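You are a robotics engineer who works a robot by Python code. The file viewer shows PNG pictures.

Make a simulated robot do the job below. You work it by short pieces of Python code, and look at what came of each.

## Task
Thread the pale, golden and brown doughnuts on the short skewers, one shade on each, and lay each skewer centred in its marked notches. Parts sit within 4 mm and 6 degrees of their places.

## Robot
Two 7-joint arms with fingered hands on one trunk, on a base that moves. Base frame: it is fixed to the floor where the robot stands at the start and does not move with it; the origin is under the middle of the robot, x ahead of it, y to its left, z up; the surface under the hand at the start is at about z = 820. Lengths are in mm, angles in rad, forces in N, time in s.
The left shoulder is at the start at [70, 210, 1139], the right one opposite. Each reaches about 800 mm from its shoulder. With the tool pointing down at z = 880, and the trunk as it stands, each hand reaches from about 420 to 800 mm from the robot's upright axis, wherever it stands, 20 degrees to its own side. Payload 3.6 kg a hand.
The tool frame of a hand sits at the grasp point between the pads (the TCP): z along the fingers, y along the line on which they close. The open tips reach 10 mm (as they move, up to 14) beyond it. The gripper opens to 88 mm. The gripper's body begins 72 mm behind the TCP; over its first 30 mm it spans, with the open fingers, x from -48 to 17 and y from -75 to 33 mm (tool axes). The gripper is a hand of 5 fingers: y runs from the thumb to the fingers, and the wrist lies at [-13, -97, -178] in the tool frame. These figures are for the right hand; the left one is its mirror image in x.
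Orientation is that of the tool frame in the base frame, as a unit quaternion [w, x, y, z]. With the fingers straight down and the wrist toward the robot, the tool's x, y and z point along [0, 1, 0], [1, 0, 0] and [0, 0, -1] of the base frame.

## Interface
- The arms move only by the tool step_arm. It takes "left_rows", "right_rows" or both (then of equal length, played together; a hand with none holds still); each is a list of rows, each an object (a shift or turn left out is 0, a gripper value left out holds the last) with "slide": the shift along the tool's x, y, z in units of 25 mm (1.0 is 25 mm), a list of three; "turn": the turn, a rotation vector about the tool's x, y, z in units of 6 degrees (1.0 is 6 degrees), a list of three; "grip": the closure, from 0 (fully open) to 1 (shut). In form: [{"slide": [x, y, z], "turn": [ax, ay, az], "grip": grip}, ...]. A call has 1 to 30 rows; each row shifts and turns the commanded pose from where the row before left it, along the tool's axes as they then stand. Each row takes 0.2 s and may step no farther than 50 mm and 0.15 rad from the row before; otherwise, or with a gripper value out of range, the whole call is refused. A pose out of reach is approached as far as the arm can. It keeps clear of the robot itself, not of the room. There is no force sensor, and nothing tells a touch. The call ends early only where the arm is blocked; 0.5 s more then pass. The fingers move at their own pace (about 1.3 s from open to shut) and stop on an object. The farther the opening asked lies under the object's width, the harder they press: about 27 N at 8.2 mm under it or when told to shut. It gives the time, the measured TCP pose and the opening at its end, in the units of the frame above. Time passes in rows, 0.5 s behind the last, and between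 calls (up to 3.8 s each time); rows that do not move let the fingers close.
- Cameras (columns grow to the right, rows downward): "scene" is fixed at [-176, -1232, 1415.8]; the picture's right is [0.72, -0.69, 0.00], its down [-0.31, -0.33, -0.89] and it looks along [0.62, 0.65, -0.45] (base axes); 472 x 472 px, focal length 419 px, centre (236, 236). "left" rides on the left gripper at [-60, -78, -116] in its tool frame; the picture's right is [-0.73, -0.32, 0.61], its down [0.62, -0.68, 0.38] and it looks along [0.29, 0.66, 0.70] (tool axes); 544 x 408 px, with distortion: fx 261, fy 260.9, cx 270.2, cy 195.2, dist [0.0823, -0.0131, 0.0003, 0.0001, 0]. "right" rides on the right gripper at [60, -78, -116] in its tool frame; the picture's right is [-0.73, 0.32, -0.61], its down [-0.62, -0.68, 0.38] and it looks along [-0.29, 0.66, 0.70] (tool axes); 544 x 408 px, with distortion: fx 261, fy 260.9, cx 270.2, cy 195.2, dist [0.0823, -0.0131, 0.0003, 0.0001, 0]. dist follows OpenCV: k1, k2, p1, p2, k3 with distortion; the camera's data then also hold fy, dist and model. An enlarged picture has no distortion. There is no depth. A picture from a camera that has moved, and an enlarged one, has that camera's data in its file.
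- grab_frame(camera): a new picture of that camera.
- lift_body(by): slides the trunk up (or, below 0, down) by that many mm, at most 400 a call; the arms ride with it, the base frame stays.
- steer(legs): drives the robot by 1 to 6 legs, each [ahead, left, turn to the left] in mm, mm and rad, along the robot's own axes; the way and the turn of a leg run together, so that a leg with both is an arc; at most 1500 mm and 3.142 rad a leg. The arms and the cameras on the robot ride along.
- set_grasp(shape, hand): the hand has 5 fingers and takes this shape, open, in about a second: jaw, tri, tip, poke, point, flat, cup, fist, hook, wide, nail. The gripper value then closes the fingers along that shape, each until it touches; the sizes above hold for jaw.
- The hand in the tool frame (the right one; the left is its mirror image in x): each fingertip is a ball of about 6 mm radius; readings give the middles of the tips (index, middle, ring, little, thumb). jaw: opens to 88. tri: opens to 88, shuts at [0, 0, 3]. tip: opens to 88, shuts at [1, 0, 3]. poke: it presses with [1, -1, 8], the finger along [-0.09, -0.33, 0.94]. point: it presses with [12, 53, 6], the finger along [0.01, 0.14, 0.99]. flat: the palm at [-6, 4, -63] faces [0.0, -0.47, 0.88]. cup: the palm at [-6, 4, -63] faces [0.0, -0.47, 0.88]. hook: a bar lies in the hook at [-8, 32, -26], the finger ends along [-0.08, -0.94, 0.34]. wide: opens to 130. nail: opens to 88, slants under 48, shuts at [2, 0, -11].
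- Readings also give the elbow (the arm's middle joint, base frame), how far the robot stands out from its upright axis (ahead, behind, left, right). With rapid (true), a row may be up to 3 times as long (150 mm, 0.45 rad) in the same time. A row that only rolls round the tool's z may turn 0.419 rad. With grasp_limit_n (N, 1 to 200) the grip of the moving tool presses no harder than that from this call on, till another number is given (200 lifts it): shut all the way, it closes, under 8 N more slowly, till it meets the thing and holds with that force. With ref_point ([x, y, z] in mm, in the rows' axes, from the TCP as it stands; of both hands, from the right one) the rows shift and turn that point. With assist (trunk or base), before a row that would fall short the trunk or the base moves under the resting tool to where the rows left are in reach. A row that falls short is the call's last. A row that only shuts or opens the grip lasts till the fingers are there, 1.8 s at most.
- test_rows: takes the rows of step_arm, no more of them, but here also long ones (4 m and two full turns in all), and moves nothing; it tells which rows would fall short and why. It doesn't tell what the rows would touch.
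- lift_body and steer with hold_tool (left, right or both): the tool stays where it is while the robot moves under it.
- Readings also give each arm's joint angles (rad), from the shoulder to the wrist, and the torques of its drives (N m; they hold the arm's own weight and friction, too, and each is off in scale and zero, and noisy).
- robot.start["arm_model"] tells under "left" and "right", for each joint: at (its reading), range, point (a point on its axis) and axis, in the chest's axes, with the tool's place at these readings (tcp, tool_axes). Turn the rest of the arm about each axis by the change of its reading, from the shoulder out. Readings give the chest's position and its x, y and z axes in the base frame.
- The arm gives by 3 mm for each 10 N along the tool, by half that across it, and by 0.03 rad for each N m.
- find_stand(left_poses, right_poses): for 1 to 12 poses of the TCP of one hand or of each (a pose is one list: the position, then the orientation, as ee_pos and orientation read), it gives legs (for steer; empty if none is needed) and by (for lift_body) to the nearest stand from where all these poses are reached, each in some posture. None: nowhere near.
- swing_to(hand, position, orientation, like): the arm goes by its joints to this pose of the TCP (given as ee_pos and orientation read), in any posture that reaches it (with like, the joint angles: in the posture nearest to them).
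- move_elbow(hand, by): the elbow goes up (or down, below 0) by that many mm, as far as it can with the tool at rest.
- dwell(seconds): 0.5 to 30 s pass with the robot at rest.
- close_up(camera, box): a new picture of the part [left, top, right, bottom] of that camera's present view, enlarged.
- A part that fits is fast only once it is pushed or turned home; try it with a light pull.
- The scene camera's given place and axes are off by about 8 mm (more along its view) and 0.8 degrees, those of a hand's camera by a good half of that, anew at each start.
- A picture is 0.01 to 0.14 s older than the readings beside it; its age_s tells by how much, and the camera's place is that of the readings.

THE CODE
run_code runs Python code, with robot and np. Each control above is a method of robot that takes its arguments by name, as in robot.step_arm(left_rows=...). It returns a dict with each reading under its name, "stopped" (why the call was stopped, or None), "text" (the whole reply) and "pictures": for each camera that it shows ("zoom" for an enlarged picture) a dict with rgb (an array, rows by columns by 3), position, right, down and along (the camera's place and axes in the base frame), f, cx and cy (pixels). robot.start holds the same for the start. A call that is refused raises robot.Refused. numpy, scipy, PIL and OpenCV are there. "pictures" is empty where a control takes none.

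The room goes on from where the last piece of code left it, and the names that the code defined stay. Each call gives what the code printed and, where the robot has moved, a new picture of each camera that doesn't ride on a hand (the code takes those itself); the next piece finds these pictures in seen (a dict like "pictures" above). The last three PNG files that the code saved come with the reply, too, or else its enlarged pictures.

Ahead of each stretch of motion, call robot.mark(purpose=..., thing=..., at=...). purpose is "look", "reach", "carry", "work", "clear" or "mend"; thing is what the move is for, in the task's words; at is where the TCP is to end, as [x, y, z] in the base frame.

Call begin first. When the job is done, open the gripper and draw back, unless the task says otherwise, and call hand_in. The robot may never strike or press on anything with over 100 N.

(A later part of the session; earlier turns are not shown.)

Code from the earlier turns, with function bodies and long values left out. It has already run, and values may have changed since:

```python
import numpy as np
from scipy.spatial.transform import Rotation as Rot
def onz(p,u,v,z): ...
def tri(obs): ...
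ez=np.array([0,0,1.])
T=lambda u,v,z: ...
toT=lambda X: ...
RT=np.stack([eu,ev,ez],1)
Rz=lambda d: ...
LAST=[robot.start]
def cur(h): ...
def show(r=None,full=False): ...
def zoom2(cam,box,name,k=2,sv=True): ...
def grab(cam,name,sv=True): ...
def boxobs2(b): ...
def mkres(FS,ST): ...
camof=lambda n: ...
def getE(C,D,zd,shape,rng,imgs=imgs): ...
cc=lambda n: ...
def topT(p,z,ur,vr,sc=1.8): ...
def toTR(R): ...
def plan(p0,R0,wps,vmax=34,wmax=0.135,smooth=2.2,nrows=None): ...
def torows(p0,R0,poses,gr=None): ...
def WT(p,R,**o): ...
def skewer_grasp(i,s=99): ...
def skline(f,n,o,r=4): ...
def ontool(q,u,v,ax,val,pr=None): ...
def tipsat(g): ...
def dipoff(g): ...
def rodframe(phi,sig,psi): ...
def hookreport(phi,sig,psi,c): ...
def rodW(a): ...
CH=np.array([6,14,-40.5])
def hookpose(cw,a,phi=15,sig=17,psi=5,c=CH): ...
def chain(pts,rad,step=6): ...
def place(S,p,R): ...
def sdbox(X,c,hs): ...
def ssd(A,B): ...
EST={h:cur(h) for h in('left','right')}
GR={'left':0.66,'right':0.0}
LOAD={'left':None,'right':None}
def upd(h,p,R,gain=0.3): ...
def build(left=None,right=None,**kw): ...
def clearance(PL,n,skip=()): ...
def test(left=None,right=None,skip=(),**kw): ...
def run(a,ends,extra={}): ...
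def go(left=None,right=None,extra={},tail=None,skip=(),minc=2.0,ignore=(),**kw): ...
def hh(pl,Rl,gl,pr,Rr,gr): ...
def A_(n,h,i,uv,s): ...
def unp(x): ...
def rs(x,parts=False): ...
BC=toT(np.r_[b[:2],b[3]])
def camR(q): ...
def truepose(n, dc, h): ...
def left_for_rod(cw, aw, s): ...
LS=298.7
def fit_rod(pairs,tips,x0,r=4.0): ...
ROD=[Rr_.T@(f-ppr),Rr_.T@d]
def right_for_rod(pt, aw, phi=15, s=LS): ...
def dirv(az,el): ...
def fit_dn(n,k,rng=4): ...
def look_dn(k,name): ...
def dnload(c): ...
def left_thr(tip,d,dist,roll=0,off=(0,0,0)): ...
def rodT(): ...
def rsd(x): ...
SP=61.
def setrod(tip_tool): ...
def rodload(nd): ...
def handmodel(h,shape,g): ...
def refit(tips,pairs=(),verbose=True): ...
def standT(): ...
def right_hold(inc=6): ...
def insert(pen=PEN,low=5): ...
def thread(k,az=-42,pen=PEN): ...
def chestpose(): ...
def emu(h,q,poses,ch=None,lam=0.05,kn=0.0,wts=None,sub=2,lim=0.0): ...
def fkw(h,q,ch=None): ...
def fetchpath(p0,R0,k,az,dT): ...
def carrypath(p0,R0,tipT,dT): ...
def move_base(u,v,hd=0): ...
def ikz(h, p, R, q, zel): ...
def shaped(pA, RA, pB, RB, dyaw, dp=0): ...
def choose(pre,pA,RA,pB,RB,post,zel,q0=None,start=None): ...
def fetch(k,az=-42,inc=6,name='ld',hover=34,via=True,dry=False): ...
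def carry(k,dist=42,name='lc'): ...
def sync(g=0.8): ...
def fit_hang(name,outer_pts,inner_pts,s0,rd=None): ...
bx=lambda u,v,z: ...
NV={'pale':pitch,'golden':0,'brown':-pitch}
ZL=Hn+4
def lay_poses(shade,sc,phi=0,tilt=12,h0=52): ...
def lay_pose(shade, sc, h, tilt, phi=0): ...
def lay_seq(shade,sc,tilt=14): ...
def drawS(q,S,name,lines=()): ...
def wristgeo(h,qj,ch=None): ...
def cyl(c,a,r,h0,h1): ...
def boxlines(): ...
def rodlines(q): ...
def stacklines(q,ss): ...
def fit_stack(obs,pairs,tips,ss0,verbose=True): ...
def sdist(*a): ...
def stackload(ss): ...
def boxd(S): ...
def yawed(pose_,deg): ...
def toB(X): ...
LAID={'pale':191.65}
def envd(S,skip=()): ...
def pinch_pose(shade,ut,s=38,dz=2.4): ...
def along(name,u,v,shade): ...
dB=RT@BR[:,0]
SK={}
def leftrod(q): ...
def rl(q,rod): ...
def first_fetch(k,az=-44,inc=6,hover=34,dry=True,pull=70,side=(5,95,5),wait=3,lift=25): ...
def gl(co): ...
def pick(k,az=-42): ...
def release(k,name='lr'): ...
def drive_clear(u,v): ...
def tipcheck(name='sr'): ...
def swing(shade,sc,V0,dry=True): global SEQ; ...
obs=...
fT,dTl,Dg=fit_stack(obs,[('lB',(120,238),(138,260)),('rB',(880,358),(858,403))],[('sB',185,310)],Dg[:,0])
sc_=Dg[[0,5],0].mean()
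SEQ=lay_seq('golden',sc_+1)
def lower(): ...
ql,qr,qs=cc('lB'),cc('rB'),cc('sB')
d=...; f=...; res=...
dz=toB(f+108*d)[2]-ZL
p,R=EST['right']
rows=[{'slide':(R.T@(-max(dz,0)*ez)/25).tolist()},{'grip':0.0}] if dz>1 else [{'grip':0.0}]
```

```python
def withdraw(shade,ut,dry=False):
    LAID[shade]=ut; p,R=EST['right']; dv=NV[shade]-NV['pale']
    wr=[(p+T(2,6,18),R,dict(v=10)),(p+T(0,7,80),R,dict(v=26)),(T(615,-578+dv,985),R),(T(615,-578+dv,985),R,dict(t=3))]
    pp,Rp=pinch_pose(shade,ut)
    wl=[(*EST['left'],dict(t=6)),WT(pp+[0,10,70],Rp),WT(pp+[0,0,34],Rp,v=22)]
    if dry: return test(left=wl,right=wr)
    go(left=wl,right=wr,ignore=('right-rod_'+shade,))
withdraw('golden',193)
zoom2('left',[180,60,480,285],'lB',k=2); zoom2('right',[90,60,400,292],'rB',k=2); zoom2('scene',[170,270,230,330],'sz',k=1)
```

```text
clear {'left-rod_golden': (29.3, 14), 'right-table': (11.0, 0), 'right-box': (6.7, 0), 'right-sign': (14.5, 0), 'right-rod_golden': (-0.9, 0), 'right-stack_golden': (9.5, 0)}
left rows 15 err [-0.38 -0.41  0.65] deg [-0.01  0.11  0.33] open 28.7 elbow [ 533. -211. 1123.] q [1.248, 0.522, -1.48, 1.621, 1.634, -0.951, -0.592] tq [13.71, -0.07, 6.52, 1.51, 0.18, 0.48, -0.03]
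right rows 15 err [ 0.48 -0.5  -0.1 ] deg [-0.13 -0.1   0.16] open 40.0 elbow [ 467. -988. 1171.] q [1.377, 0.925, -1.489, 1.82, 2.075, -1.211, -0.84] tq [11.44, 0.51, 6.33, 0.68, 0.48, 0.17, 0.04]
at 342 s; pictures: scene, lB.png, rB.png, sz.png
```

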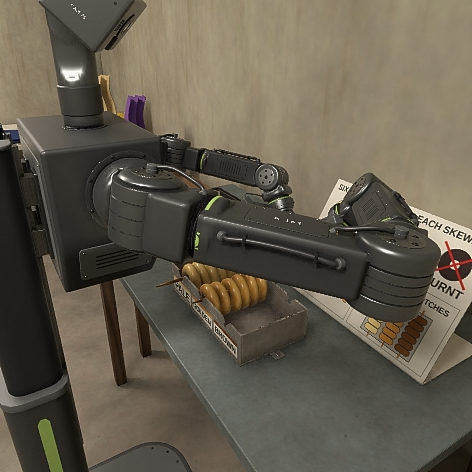

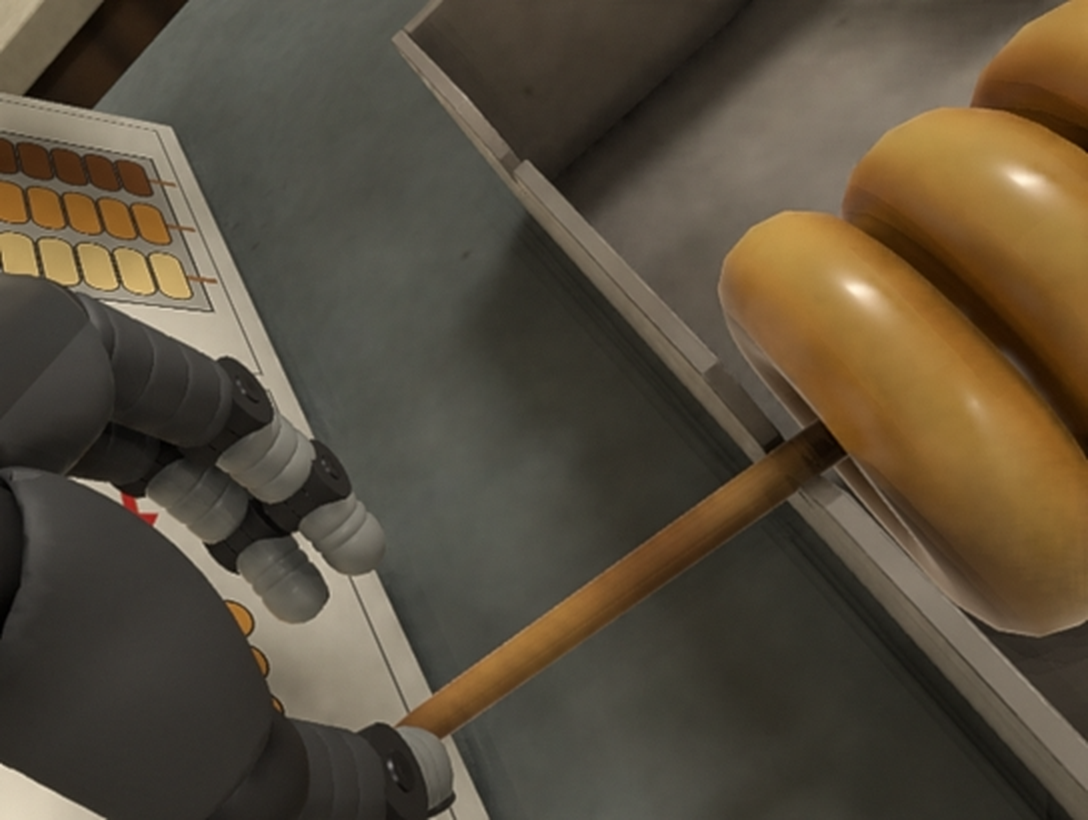

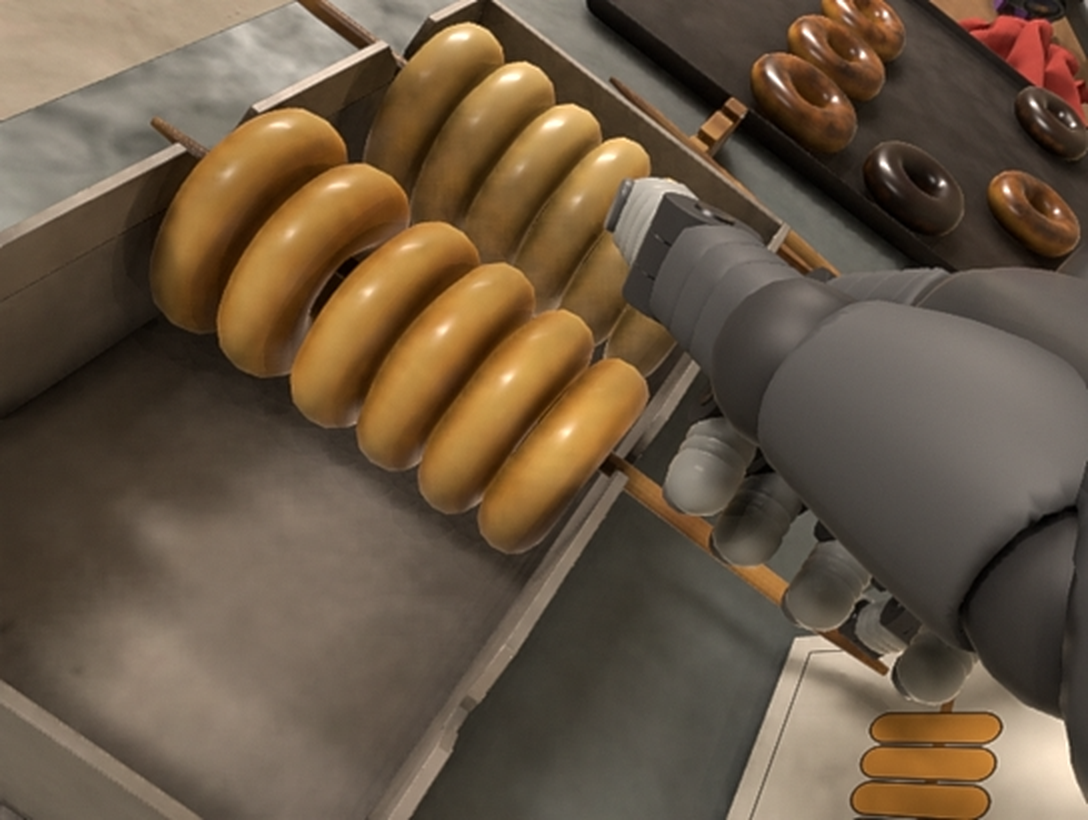

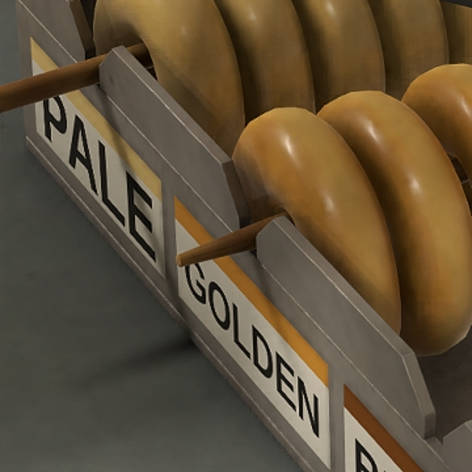

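```python
t1,t2,t3=along('sz',179,261,'golden'),along('rB',155,122,'golden'),along('rB',886,671,'golden'); print(t1,t2,t3)
ql=cc('lB'); pl,Rl_=cur('left'); ys=[]
for a_,b_ in(((420,706),(445,738)),((600,574),(622,612))):
    X=(onz(ql,*a_,BC[2]+ZL)+onz(ql,*b_,BC[2]+ZL))/2; print(toB(X),Rl_.T@(X-pl)); ys.append(toB(X)[1])
ut=(t1[0]+t2[0])/2+LS; print('tail',ut); LAID['golden']=ut
upd('left',*EST['left'],gain=0.6)
pp,Rp=pinch_pose('golden',ut); pp=pp+[0,ys[0]-NV['golden'],0]
robot.mark(purpose='reach',thing='tail of the golden skewer',at=T(*pp).tolist())
go(left=[WT(pp,Rp,v=12)],tail={'left':[{'slide':[0,0,0]},{'grip':1.0}]},extra={'grasp_limit_n':6},minc=1)
ft=np.array(LAST[0]['left_fingertips']); w=ft[:2,1].mean()-ft[4,1]; print(ft.tolist(),w,toB(cur('left')[0])); assert 14.5<w<21
p,R=EST['left']; push=ut-LS/2+8+2.8
robot.mark(purpose='work',thing='centre the golden skewer in its notches',at=(p-(ut-LS/2)*dB).tolist())
go(left=[(p-push*dB+0.4*ez,R,dict(v=9))],ignore=('left-rod_golden',),minc=1)
print(LAST[0]['left_fingertips'],toB(cur('left')[0]))
zoom2('left',[200,60,520,300],'lB',k=1); zoom2('scene',[160,275,220,335],'sz',k=1); zoom2('right',[80,50,390,282],'rB',k=2)
```

```text
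(np.float64(-105.4), np.float64(0.2)) (np.float64(-104.1), np.float64(0.5)) (np.float64(195.3), np.float64(1.0))
[159.48  -1.64  61.05] [ 4.92  1.25 37.04]
[117.19  -1.64  61.05] [-37.37   1.01  37.12]
tail 193.95
clear {'left-rod_golden': (8.5, 5)}
left rows 8 err [-0.33 -0.48  1.75] deg [-0.01  0.11 -0.25] open 2.6 elbow [ 536. -218. 1104.] q [1.189, 0.496, -1.491, 1.56, 1.614, -0.918, -0.654] tq [13.84, 0.02, 6.44, 1.66, 0.38, 0.54, -0.04]
[[-6.8, 8.8, 3.2], [7.1, 8.8, 3.8], [21.6, -6.5, -48.1], [29.8, -6.6, -52.8], [0.2, -8.1, 2.8]] 16.9 [155.64  -2.13  65.19]
clear {'left-box': (3.2, 8), 'left-rod_golden': (-6.2, 0), 'left-stack_golden': (6.0, 8)}
left rows 9 err [ 0.9   0.5  -1.38] deg [ 0.   -0.03 -0.18] open 1.3 elbow [ 520. -194. 1103.] q [1.187, 0.585, -1.552, 1.806, 1.48, -0.859, -0.45] tq [11.15, 0.46, 5.39, 2.27, 0.58, 0.09, -0.02]
[[-6.8, 8.8, 3.2], [8.1, 7.9, 4.1], [20.6, -5.0, -53.3], [32.0, -4.4, -58.6], [0.2, -8.1, 2.8]] [101.37  -1.28  62.99]
at 348 s; pictures: scene, lB.png, sz.png, rB.png
```

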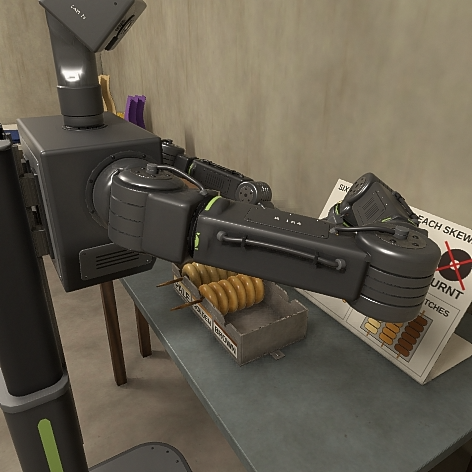

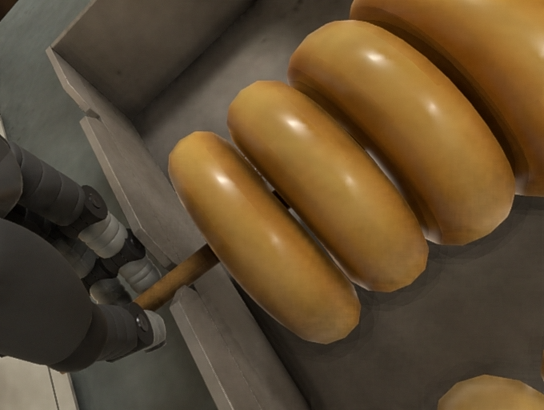

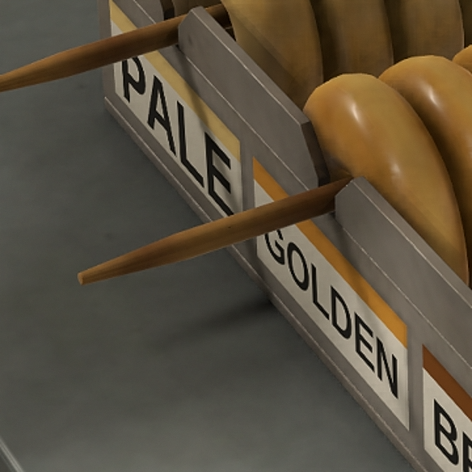

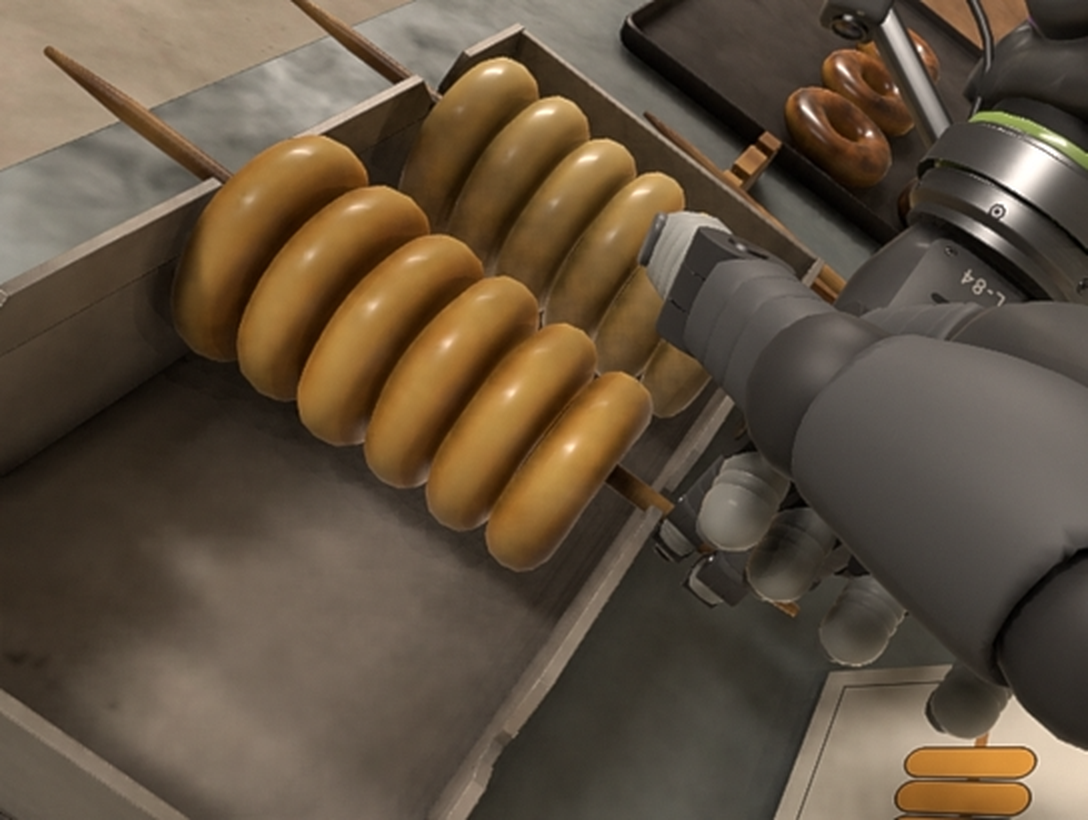

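```python
t1,t2,t3=along('sz',80,279,'golden'),along('rB',47,51,'golden'),along('rB',796,612,'golden'); print(t1,t2,t3)
X,e=tri([(cc('sz'),80,279),(cc('rB'),47,51)]); print(toB(X),e)
over=-LS/2-np.mean([t1[0],t2[0],t3[0]-LS]); print('over',over); assert 3<over<13
p,R=EST['left']; b_=over+3.4
run({'left_rows':torows(p,R,[(p+b_*t*dB,R) for t in (0.3,0.7,1.0)])},{'left':(p+(b_-0.3)*dB,R)})
zoom2('scene',[160,275,220,335],'sz',k=1); zoom2('right',[80,50,390,282],'rB',k=2)
```

```text
(np.float64(-158.8), np.float64(0.1)) (np.float64(-158.0), np.float64(0.1)) (np.float64(142.5), np.float64(1.5))
[-158.52    0.64   60.64] [0.09074451457348089, 0.09074451457351691]
over 8.316666666666663
left rows 3 err [0.57 0.5  0.24] deg [-0.01  0.09 -0.12] open 2.2 elbow [ 526. -196. 1105.] q [1.189, 0.567, -1.539, 1.758, 1.513, -0.869, -0.494] tq [13.95, -0.32, 7.13, 1.37, 0.15, 0.62, -0.08]
at 349 s; pictures: scene, sz.png, rB.png
```

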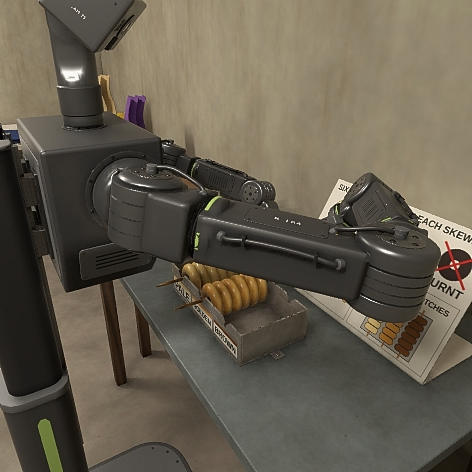

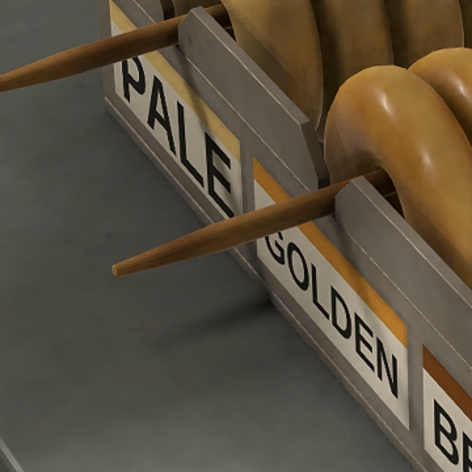

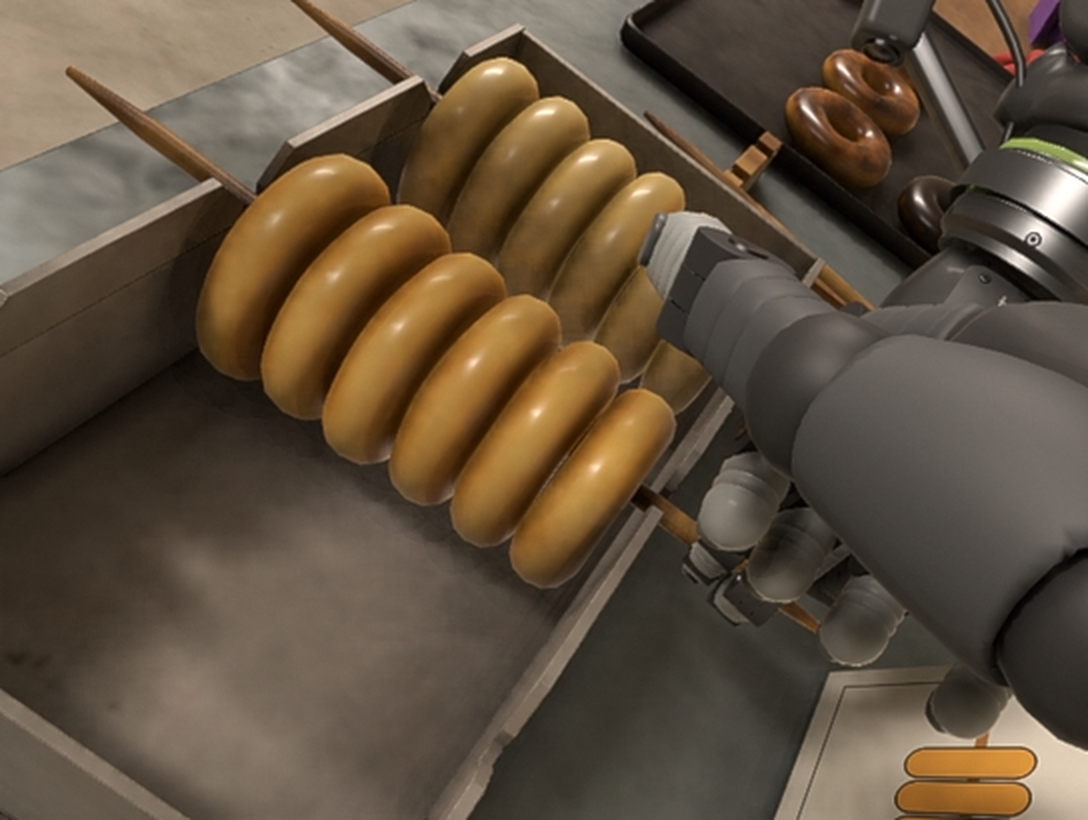

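```python
t1,t2=along('sz',113,270,'golden'),along('rB',68,70,'golden'); print(t1,t2,-LS/2)
assert abs((t1[0]+t2[0])/2+LS/2)<1.5
def unpinch(shade,rise=72,dv=6):
    LAID[shade]=LS/2; p,R=EST['left']
    robot.mark(purpose='clear',thing='skewer with the %s doughnuts'%shade,at=(p+rise*ez).tolist())
    GR['left']=0.70
    a,W,PL,n=build(left=[(p+20*ez,R,dict(v=12)),(p+rise*ez+T(0,dv,0),R,dict(v=26))]); c=clearance(PL,n); print(c); assert min(v[0] for v in c.values())>3
    a['left_rows']=[{'grip':0.70}]+a['left_rows']
    run(a,{'left':W['left'][-1][:2]})
unpinch('golden',dv=0)
zoom2('scene',[160,275,220,335],'sz',k=1); zoom2('right',[80,50,390,282],'rB',k=2); zoom2('left',[200,80,544,338],'lB',k=2)
```

```text
(np.float64(-149.2), np.float64(0.3)) (np.float64(-149.5), np.float64(0.8)) -149.35
{'hands': (29.1, 5), 'left-box': (15.0, 0), 'left-rod_golden': (7.1, 0), 'left-stack_golden': (18.0, 0)}
left rows 7 err [ 0.88  0.97 -0.64] deg [-0.01  0.06 -0.09] open 28.1 elbow [ 528. -190. 1142.] q [1.309, 0.595, -1.482, 1.843, 1.593, -0.969, -0.415] tq [13.6, -0.32, 6.78, 1.05, 0.26, 0.34, -0.02]
at 352 s; pictures: scene, sz.png, rB.png, lB.png
```

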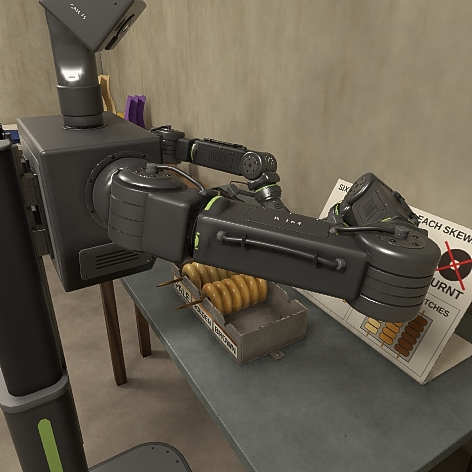

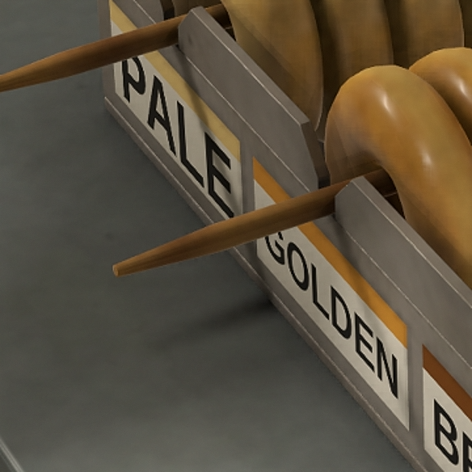

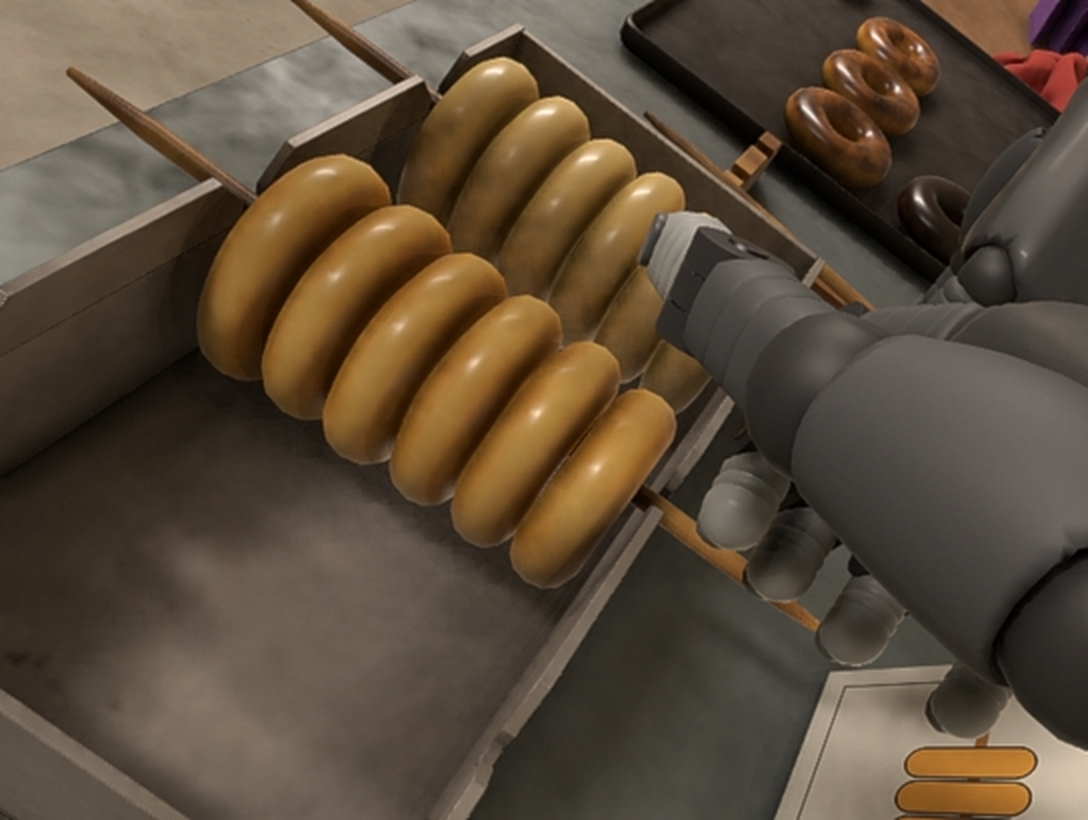

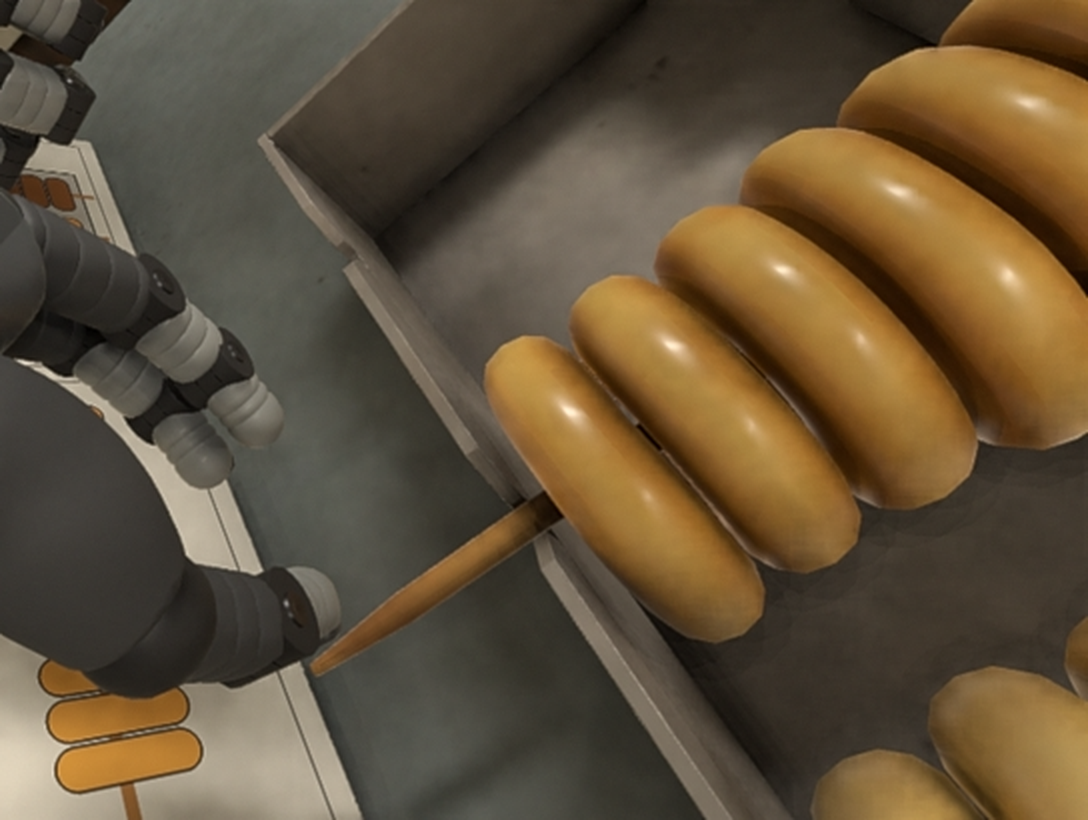

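```python
print('golden tail',along('lB',313,670,'golden'))
f3=SK['s3f'].copy(); n3=SK['s3n'].copy(); a3=(n3-f3)/np.linalg.norm(n3-f3); f3=(f3+n3)/2-a3*LS/2; print(f3,a3)
ah=np.array([a3[0],a3[1],0]); ah/=np.linalg.norm(ah)
Rl3=np.stack([-ah,np.cross(-ez,-ah),-ez],1); pk3=f3+151*a3+[0,0,2.4]
st=standT()
for v0 in(-188,-205,-220):
  shf=np.array([st[0]-195,st[1]-v0,0])
  o2,w2=emu('left',LAST[0]['left_joint angles'],plan(*EST['left'],[WT(pk3+shf+[0,0,60],Rl3),WT(pk3+shf,Rl3)])[0],lim=.05); print(v0,'left',o2[-1,:7].round(2),round(w2,1))
  for dyaw,c_ in((175.5,[752.6,-285,930]),(175.5,[752.6,-300,935]),(178,[752,-305,935]),(178,[752,-315,940])):
    H=hookpose(np.array(c_,float),dirv(dyaw,0))
    o,w=emu('right',LAST[0]['right_joint angles'],plan(*EST['right'],[WT(H[0]+shf,H[1],v=24)])[0],lim=.05)
    SR=place(handmodel('right','hook',0),*WT(*H)[:2])
    print('   ',dyaw,c_,o[-1,:7].round(2),round(w,1),'pinch',round(ssd(SR,place(handmodel('left','tri',.7),*WT(pk3,Rl3)[:2])),1),{k:round(v) for k,v in envd(SR).items() if v<40})
```

```text
golden tail (np.float64(150.3), np.float64(1.9))
[ 789.49 -327.95  843.88] [-1.    0.09  0.03]
-188 left [ 1.16  0.17 -1.58  1.4   1.5  -0.84 -0.54] 0.0
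    175.5 [752.6, -285, 930] [ 1.18  0.41 -1.4   0.76  2.32 -1.37 -1.43] 0.0 pinch 19.5 {'sign': 32}
    175.5 [752.6, -300, 935] [ 1.19  0.44 -1.41  0.77  2.33 -1.39 -1.44] 0.0 pinch 19.6 {'sign': 17}
    178 [752, -305, 935] [ 1.21  0.41 -1.46  0.7   2.37 -1.41 -1.5 ] 10.7 pinch 18.8 {'sign': 14}
    178 [752, -315, 940] [ 1.23  0.44 -1.48  0.71  2.39 -1.41 -1.51] 14.5 pinch 20.4 {'sign': 5}
-205 left [ 1.16  0.23 -1.58  1.44  1.5  -0.84 -0.54] 0.0
    175.5 [752.6, -285, 930] [ 1.18  0.39 -1.39  0.77  2.3  -1.35 -1.4 ] 0.0 pinch 19.5 {'sign': 32}
    175.5 [752.6, -300, 935] [ 1.18  0.42 -1.4   0.78  2.32 -1.37 -1.41] 0.0 pinch 19.6 {'sign': 17}
    178 [752, -305, 935] [ 1.2   0.39 -1.43  0.71  2.34 -1.41 -1.47] 3.1 pinch 18.8 {'sign': 14}
    178 [752, -315, 940] [ 1.21  0.42 -1.44  0.73  2.36 -1.41 -1.47] 6.9 pinch 20.4 {'sign': 5}
-220 left [ 1.15  0.27 -1.58  1.48  1.5  -0.84 -0.55] 0.0
    175.5 [752.6, -285, 930] [ 1.17  0.36 -1.39  0.77  2.29 -1.33 -1.38] 0.0 pinch 19.5 {'sign': 32}
    175.5 [752.6, -300, 935] [ 1.18  0.39 -1.4   0.79  2.3  -1.34 -1.39] 0.0 pinch 19.6 {'sign': 17}
    178 [752, -305, 935] [ 1.2   0.37 -1.42  0.72  2.32 -1.4  -1.44] 0.0 pinch 18.8 {'sign': 14}
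    178 [752, -315, 940] [ 1.21  0.39 -1.42  0.74  2.33 -1.41 -1.44] 0.1 pinch 20.4 {'sign': 5}
at 352 s; pictures: none, as the robot has not moved
```

```python
assert drive_clear(195,-215)>25
robot.mark(purpose='reach',thing='short skewer for the brown doughnuts',at=T(*pk3).tolist())
move_base(195,-215); sync(); show()
zoom2('right',[80,150,424,408],'rB',k=2); zoom2('left',[230,70,490,265],'lB',k=2); zoom2('scene',[165,215,275,285],'sB',k=2)
```

```text
{'left-box': 54, 'left-stack_pale': 45, 'left-stack_golden': 46}
leg [-4.007338236333716, 332.81902929547823, 0.0]
left after drive [-1.59 -4.66 -1.14]
right after drive [-2.43 -7.15  1.13]
stand [ 196.39 -213.05    0.  ] -0.07588837482578016 None
t 353.8 stopped None base [146.5, -250.0, -0.216] chest [146.3, -251.0, 1209.0]
  left T [ 636.57 -221.37  956.5 ] open 28.1 elbowT [ 528.  141. 1142.] q [1.309, 0.595, -1.482, 1.843, 1.593, -0.969, -0.415]
  right T [ 614.27 -351.92  986.1 ] open 40.0 elbowT [ 465. -654. 1172.] q [1.377, 0.927, -1.489, 1.822, 2.075, -1.213, -0.84]
at 354 s; pictures: scene, rB.png, lB.png, sB.png
```

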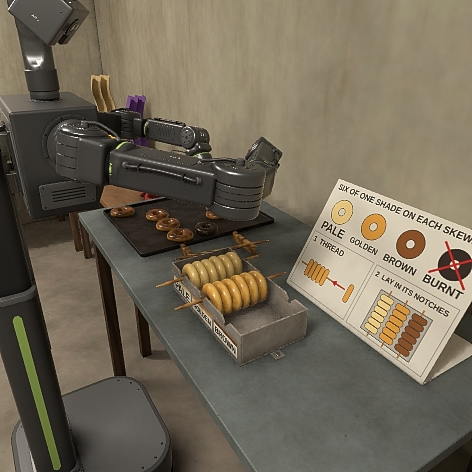

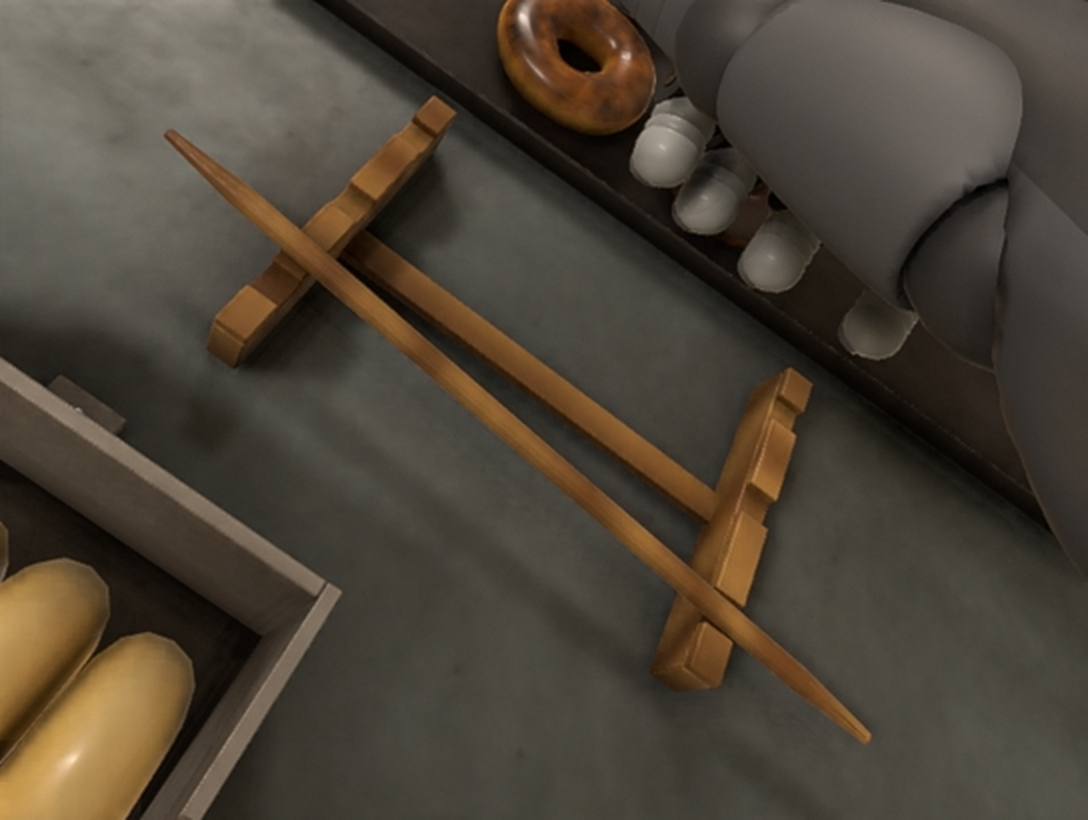

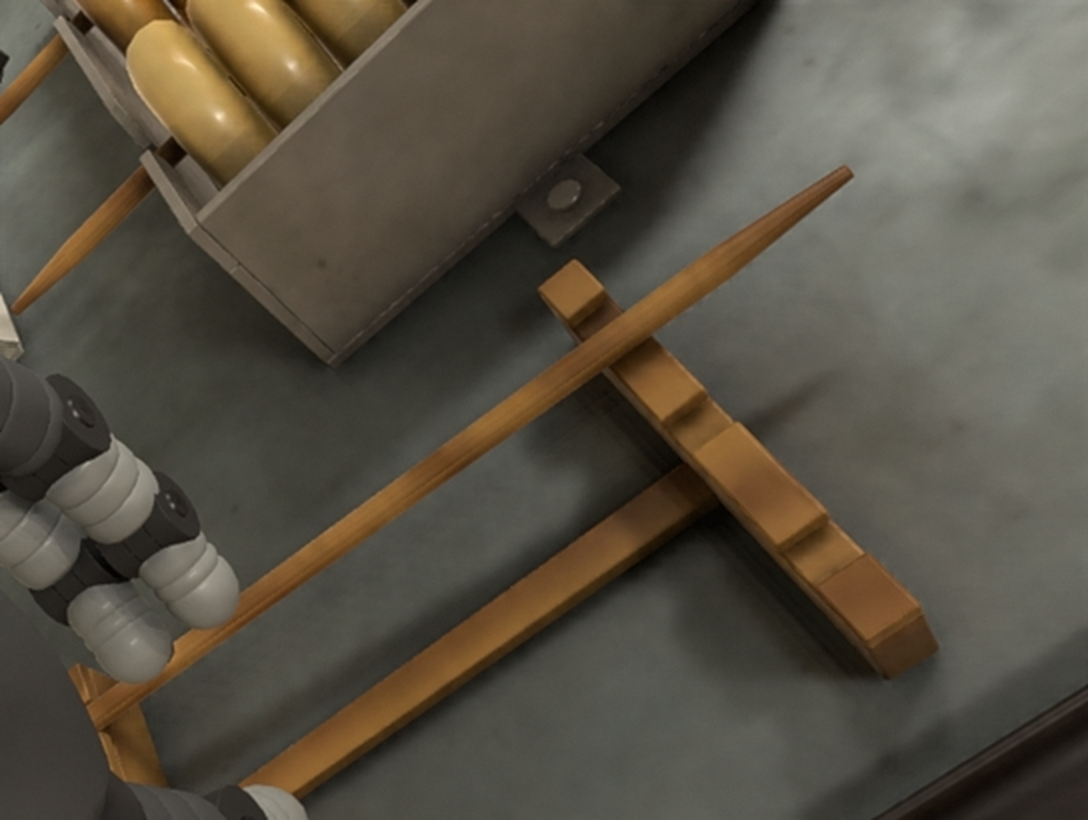

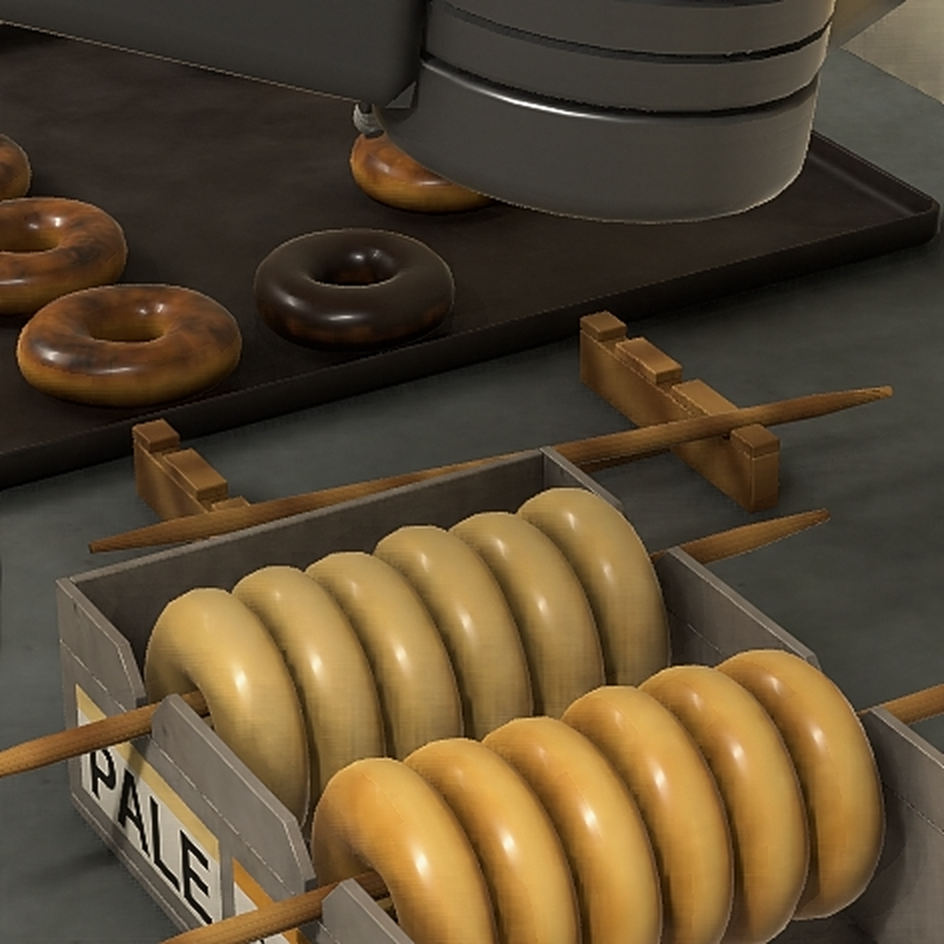

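```python
qr,ql,qs=cc('rB'),cc('lB'),cc('sB')
x,(f,d),res=fit_rod([(qr,(520,422),(503,443)),(ql,(440,447),(455,474)),(qs,(640,428),(643,451))],[(qr,168,133,LS),(ql,849,171,LS),(qs,90,549,LS),(qr,867,739,0),(qs,891,390,0)],[*f3,175,2]); print(x,res.round(1))
f3=toT(f); a3=toT(d); ah=np.array([a3[0],a3[1],0]); ah/=np.linalg.norm(ah)
Rl3=np.stack([-a3,np.cross(-ez,-ah),np.cross(-a3,np.cross(-ez,-ah))],1); pk3=f3+151*a3+[0,0,2.4]; print(pk3,np.linalg.det(Rl3))
HP=hookpose(np.array([753.5,-286,930.]),dirv(175,0))
Rm=Rot.from_matrix(np.array([RT.T@EST['right'][1],HP[1]])).mean([.3,.7]).as_matrix()
wr=[WT([730,-325,940],Rm),WT(*HP,v=24),WT(*HP,t=3.5)]
wl=[(*EST['left'],dict(t=4)),WT(pk3+[-8,12,68],Rl3),WT(pk3+[0,0,30],Rl3,v=20)]
test(left=wl,right=wr)
```

```text
[ 788.36 -329.64  846.71  174.14    1.22] [ 0.4  0.5 -0.7 -0.5  0.2 -0.  -0.2 -0.2 -0.1  0.   1.4 -0.9  0.1 -0.3 -0.3  0.2 -0.9 -0.1 -0.3  0.1 -0.3]
[ 638.18 -314.22  852.32] 1.0
rows 13 every row is in reach {'hands': (20.1, 1), 'right-sign': (24.1, 6)}
at 354 s; pictures: scene
```

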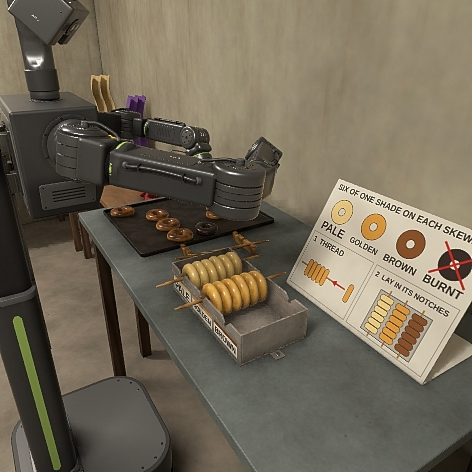

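```python
go(left=wl,right=wr,minc=8)
zoom2('left',[200,100,520,340],'lB',k=2,sv=False); q=cc('lB'); drawS(q,[],'a',lines=skline(T(*f3),T(*(f3+LS*a3)),q['position']))
print(LAST[0]['left_fingertips'])
```

```text
clear {'hands': (20.1, 1), 'right-sign': (24.1, 6)}
left rows 13 err [-2.58  1.55 -1.32] deg [-0.08 -0.06 -0.25] open 28.1 elbow [ 549.   52. 1093.] q [1.182, 0.272, -1.536, 1.518, 1.531, -0.909, -0.536] tq [13.4, -0.52, 6.31, 1.92, 0.17, 0.48, 0.0]
right rows 13 err [ 0.03 -0.06 -1.26] deg [-0.01 -0.14 -0.22] open 40.0 elbow [ 538. -511. 1093.] q [1.154, 0.384, -1.356, 0.792, 2.262, -1.323, -1.375] tq [15.91, 0.68, 4.7, 1.53, 0.65, -0.15, 0.03]
[[-7.1, 19.1, 2.9], [8.0, 20.0, 3.4], [21.3, -5.3, -47.5], [31.1, -6.6, -52.3], [0.5, -19.7, 2.4]]
at 357 s; pictures: scene, a.png
```

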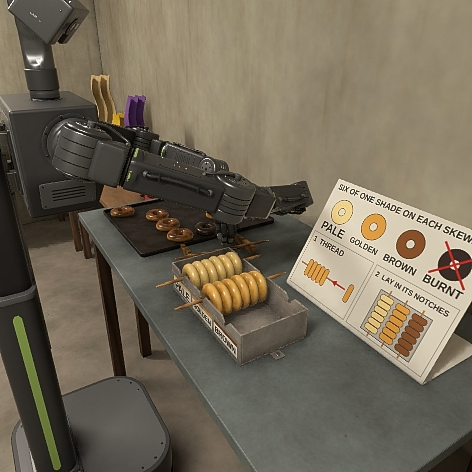

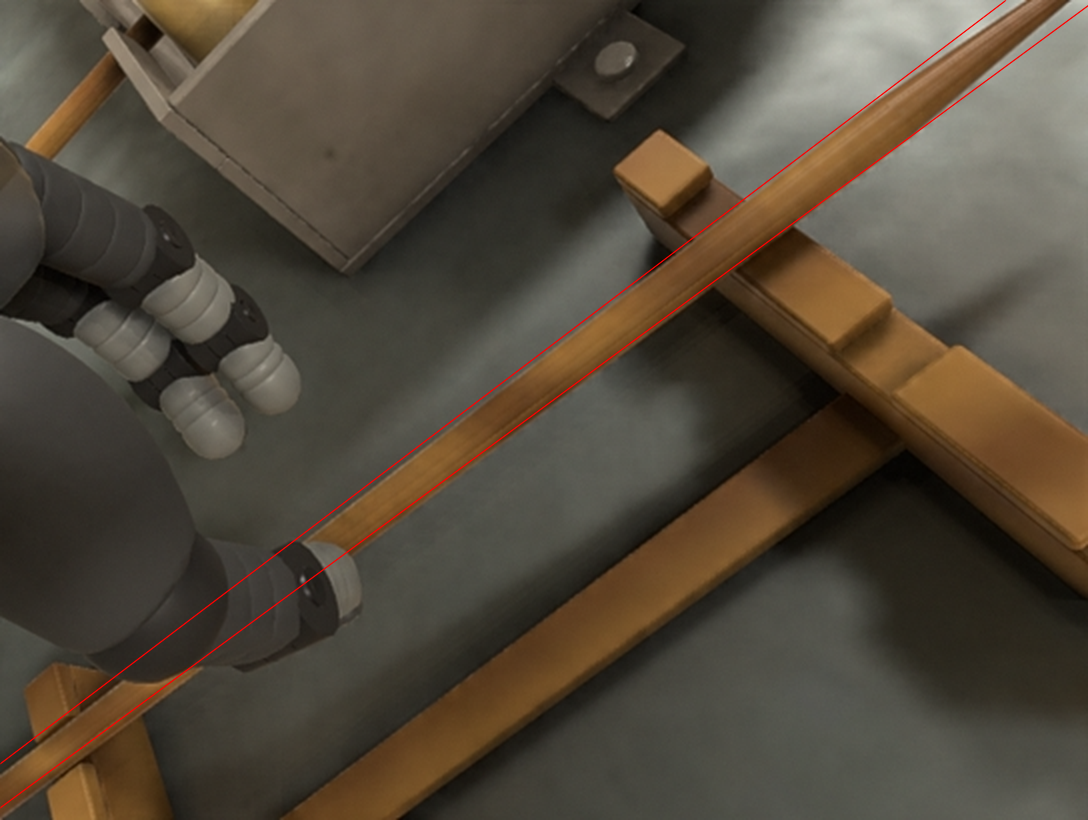

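```python
upd('left',*EST['left'],gain=0.4)
go(left=[WT(pk3,Rl3,v=12)],tail={'left':[{'slide':[0,0,0]},{'grip':1.0}]},extra={'grasp_limit_n':5},minc=1)
ft=np.array(LAST[0]['left_fingertips']); w=ft[:2,1].mean()-ft[4,1]; print(ft.tolist(),w); assert 14.5<w<21
p,R=EST['left']; RODL=(R.T@(T(*f3)-p),R.T@RT@a3)
LOAD['left']=np.array(chain([RODL[0],RODL[0]+28*RODL[1],RODL[0]+270*RODL[1],RODL[0]+LS*RODL[1]],[2,4,4,2],5))
pr_,Rr_=EST['right']; cw_=pr_+Rr_@CH; aw_=Rr_@rodframe(15,17,5)[:,0]
pF,RF=left_for_rod(cw_,aw_,61); print('final',toT(pF),'now',toT(p))
robot.mark(purpose='carry',thing='short skewer, into the right hand',at=pF.tolist())
Rh=Rz(2.5)@RF; pH=pF-31*ez+T(-16,-7,0)
go(left=[(p+14*ez,R,dict(v=7)),(pH,Rh,dict(v=16))],ignore=('leftL-rack',),minc=5)
print(LAST[0]['left_fingertips'])
zoom2('left',[120,20,544,338],'lB',k=2,sv=False); zoom2('right',[60,20,420,290],'rB',k=2,sv=False); zoom2('scene',[165,190,285,280],'sB',k=2,sv=False)
for n,o in(('lB','a'),('rB','b'),('sB','c')):
    q=cc(n); drawS(q,[],o,lines=leftrod(q))
```

```text
clear {'hands': (18.8, 4), 'left-table': (21.0, 4)}
left rows 7 err [ 0.57  0.7  -1.22] deg [-0.07 -0.18 -0.25] open 2.5 elbow [ 544.   43. 1084.] q [1.148, 0.248, -1.571, 1.452, 1.534, -0.862, -0.588] tq [13.61, -0.85, 6.04, 1.97, 0.28, 0.34, -0.05]
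[[-8.1, 7.0, 4.1], [7.3, 6.9, 2.7], [21.3, -5.3, -47.5], [31.7, -7.5, -52.8], [-0.4, -10.8, 3.4]] 17.75
final [ 663.96 -277.86  931.6 ] now [ 638.35 -314.01  851.95]
clear {'hands': (18.7, 0), 'lload-r': (12.4, 7), 'left-table': (21.1, 0), 'leftL-table': (21.8, 0), 'leftL-rack': (-3.2, 0)}
left rows 8 err [ 0.68 -0.31 -1.  ] deg [ 0.23  0.23 -0.01] open 3.5 elbow [ 546.   75. 1108.] q [1.222, 0.363, -1.527, 1.602, 1.52, -0.909, -0.473] tq [14.41, -0.35, 6.67, 1.84, 0.15, 0.42, -0.01]
[[-6.9, 6.0, 3.6], [7.0, 5.8, 3.7], [21.1, -5.0, -52.7], [30.6, -6.3, -58.4], [-0.4, -10.8, 3.4]]
at 362 s; pictures: scene, a.png, b.png, c.png
```

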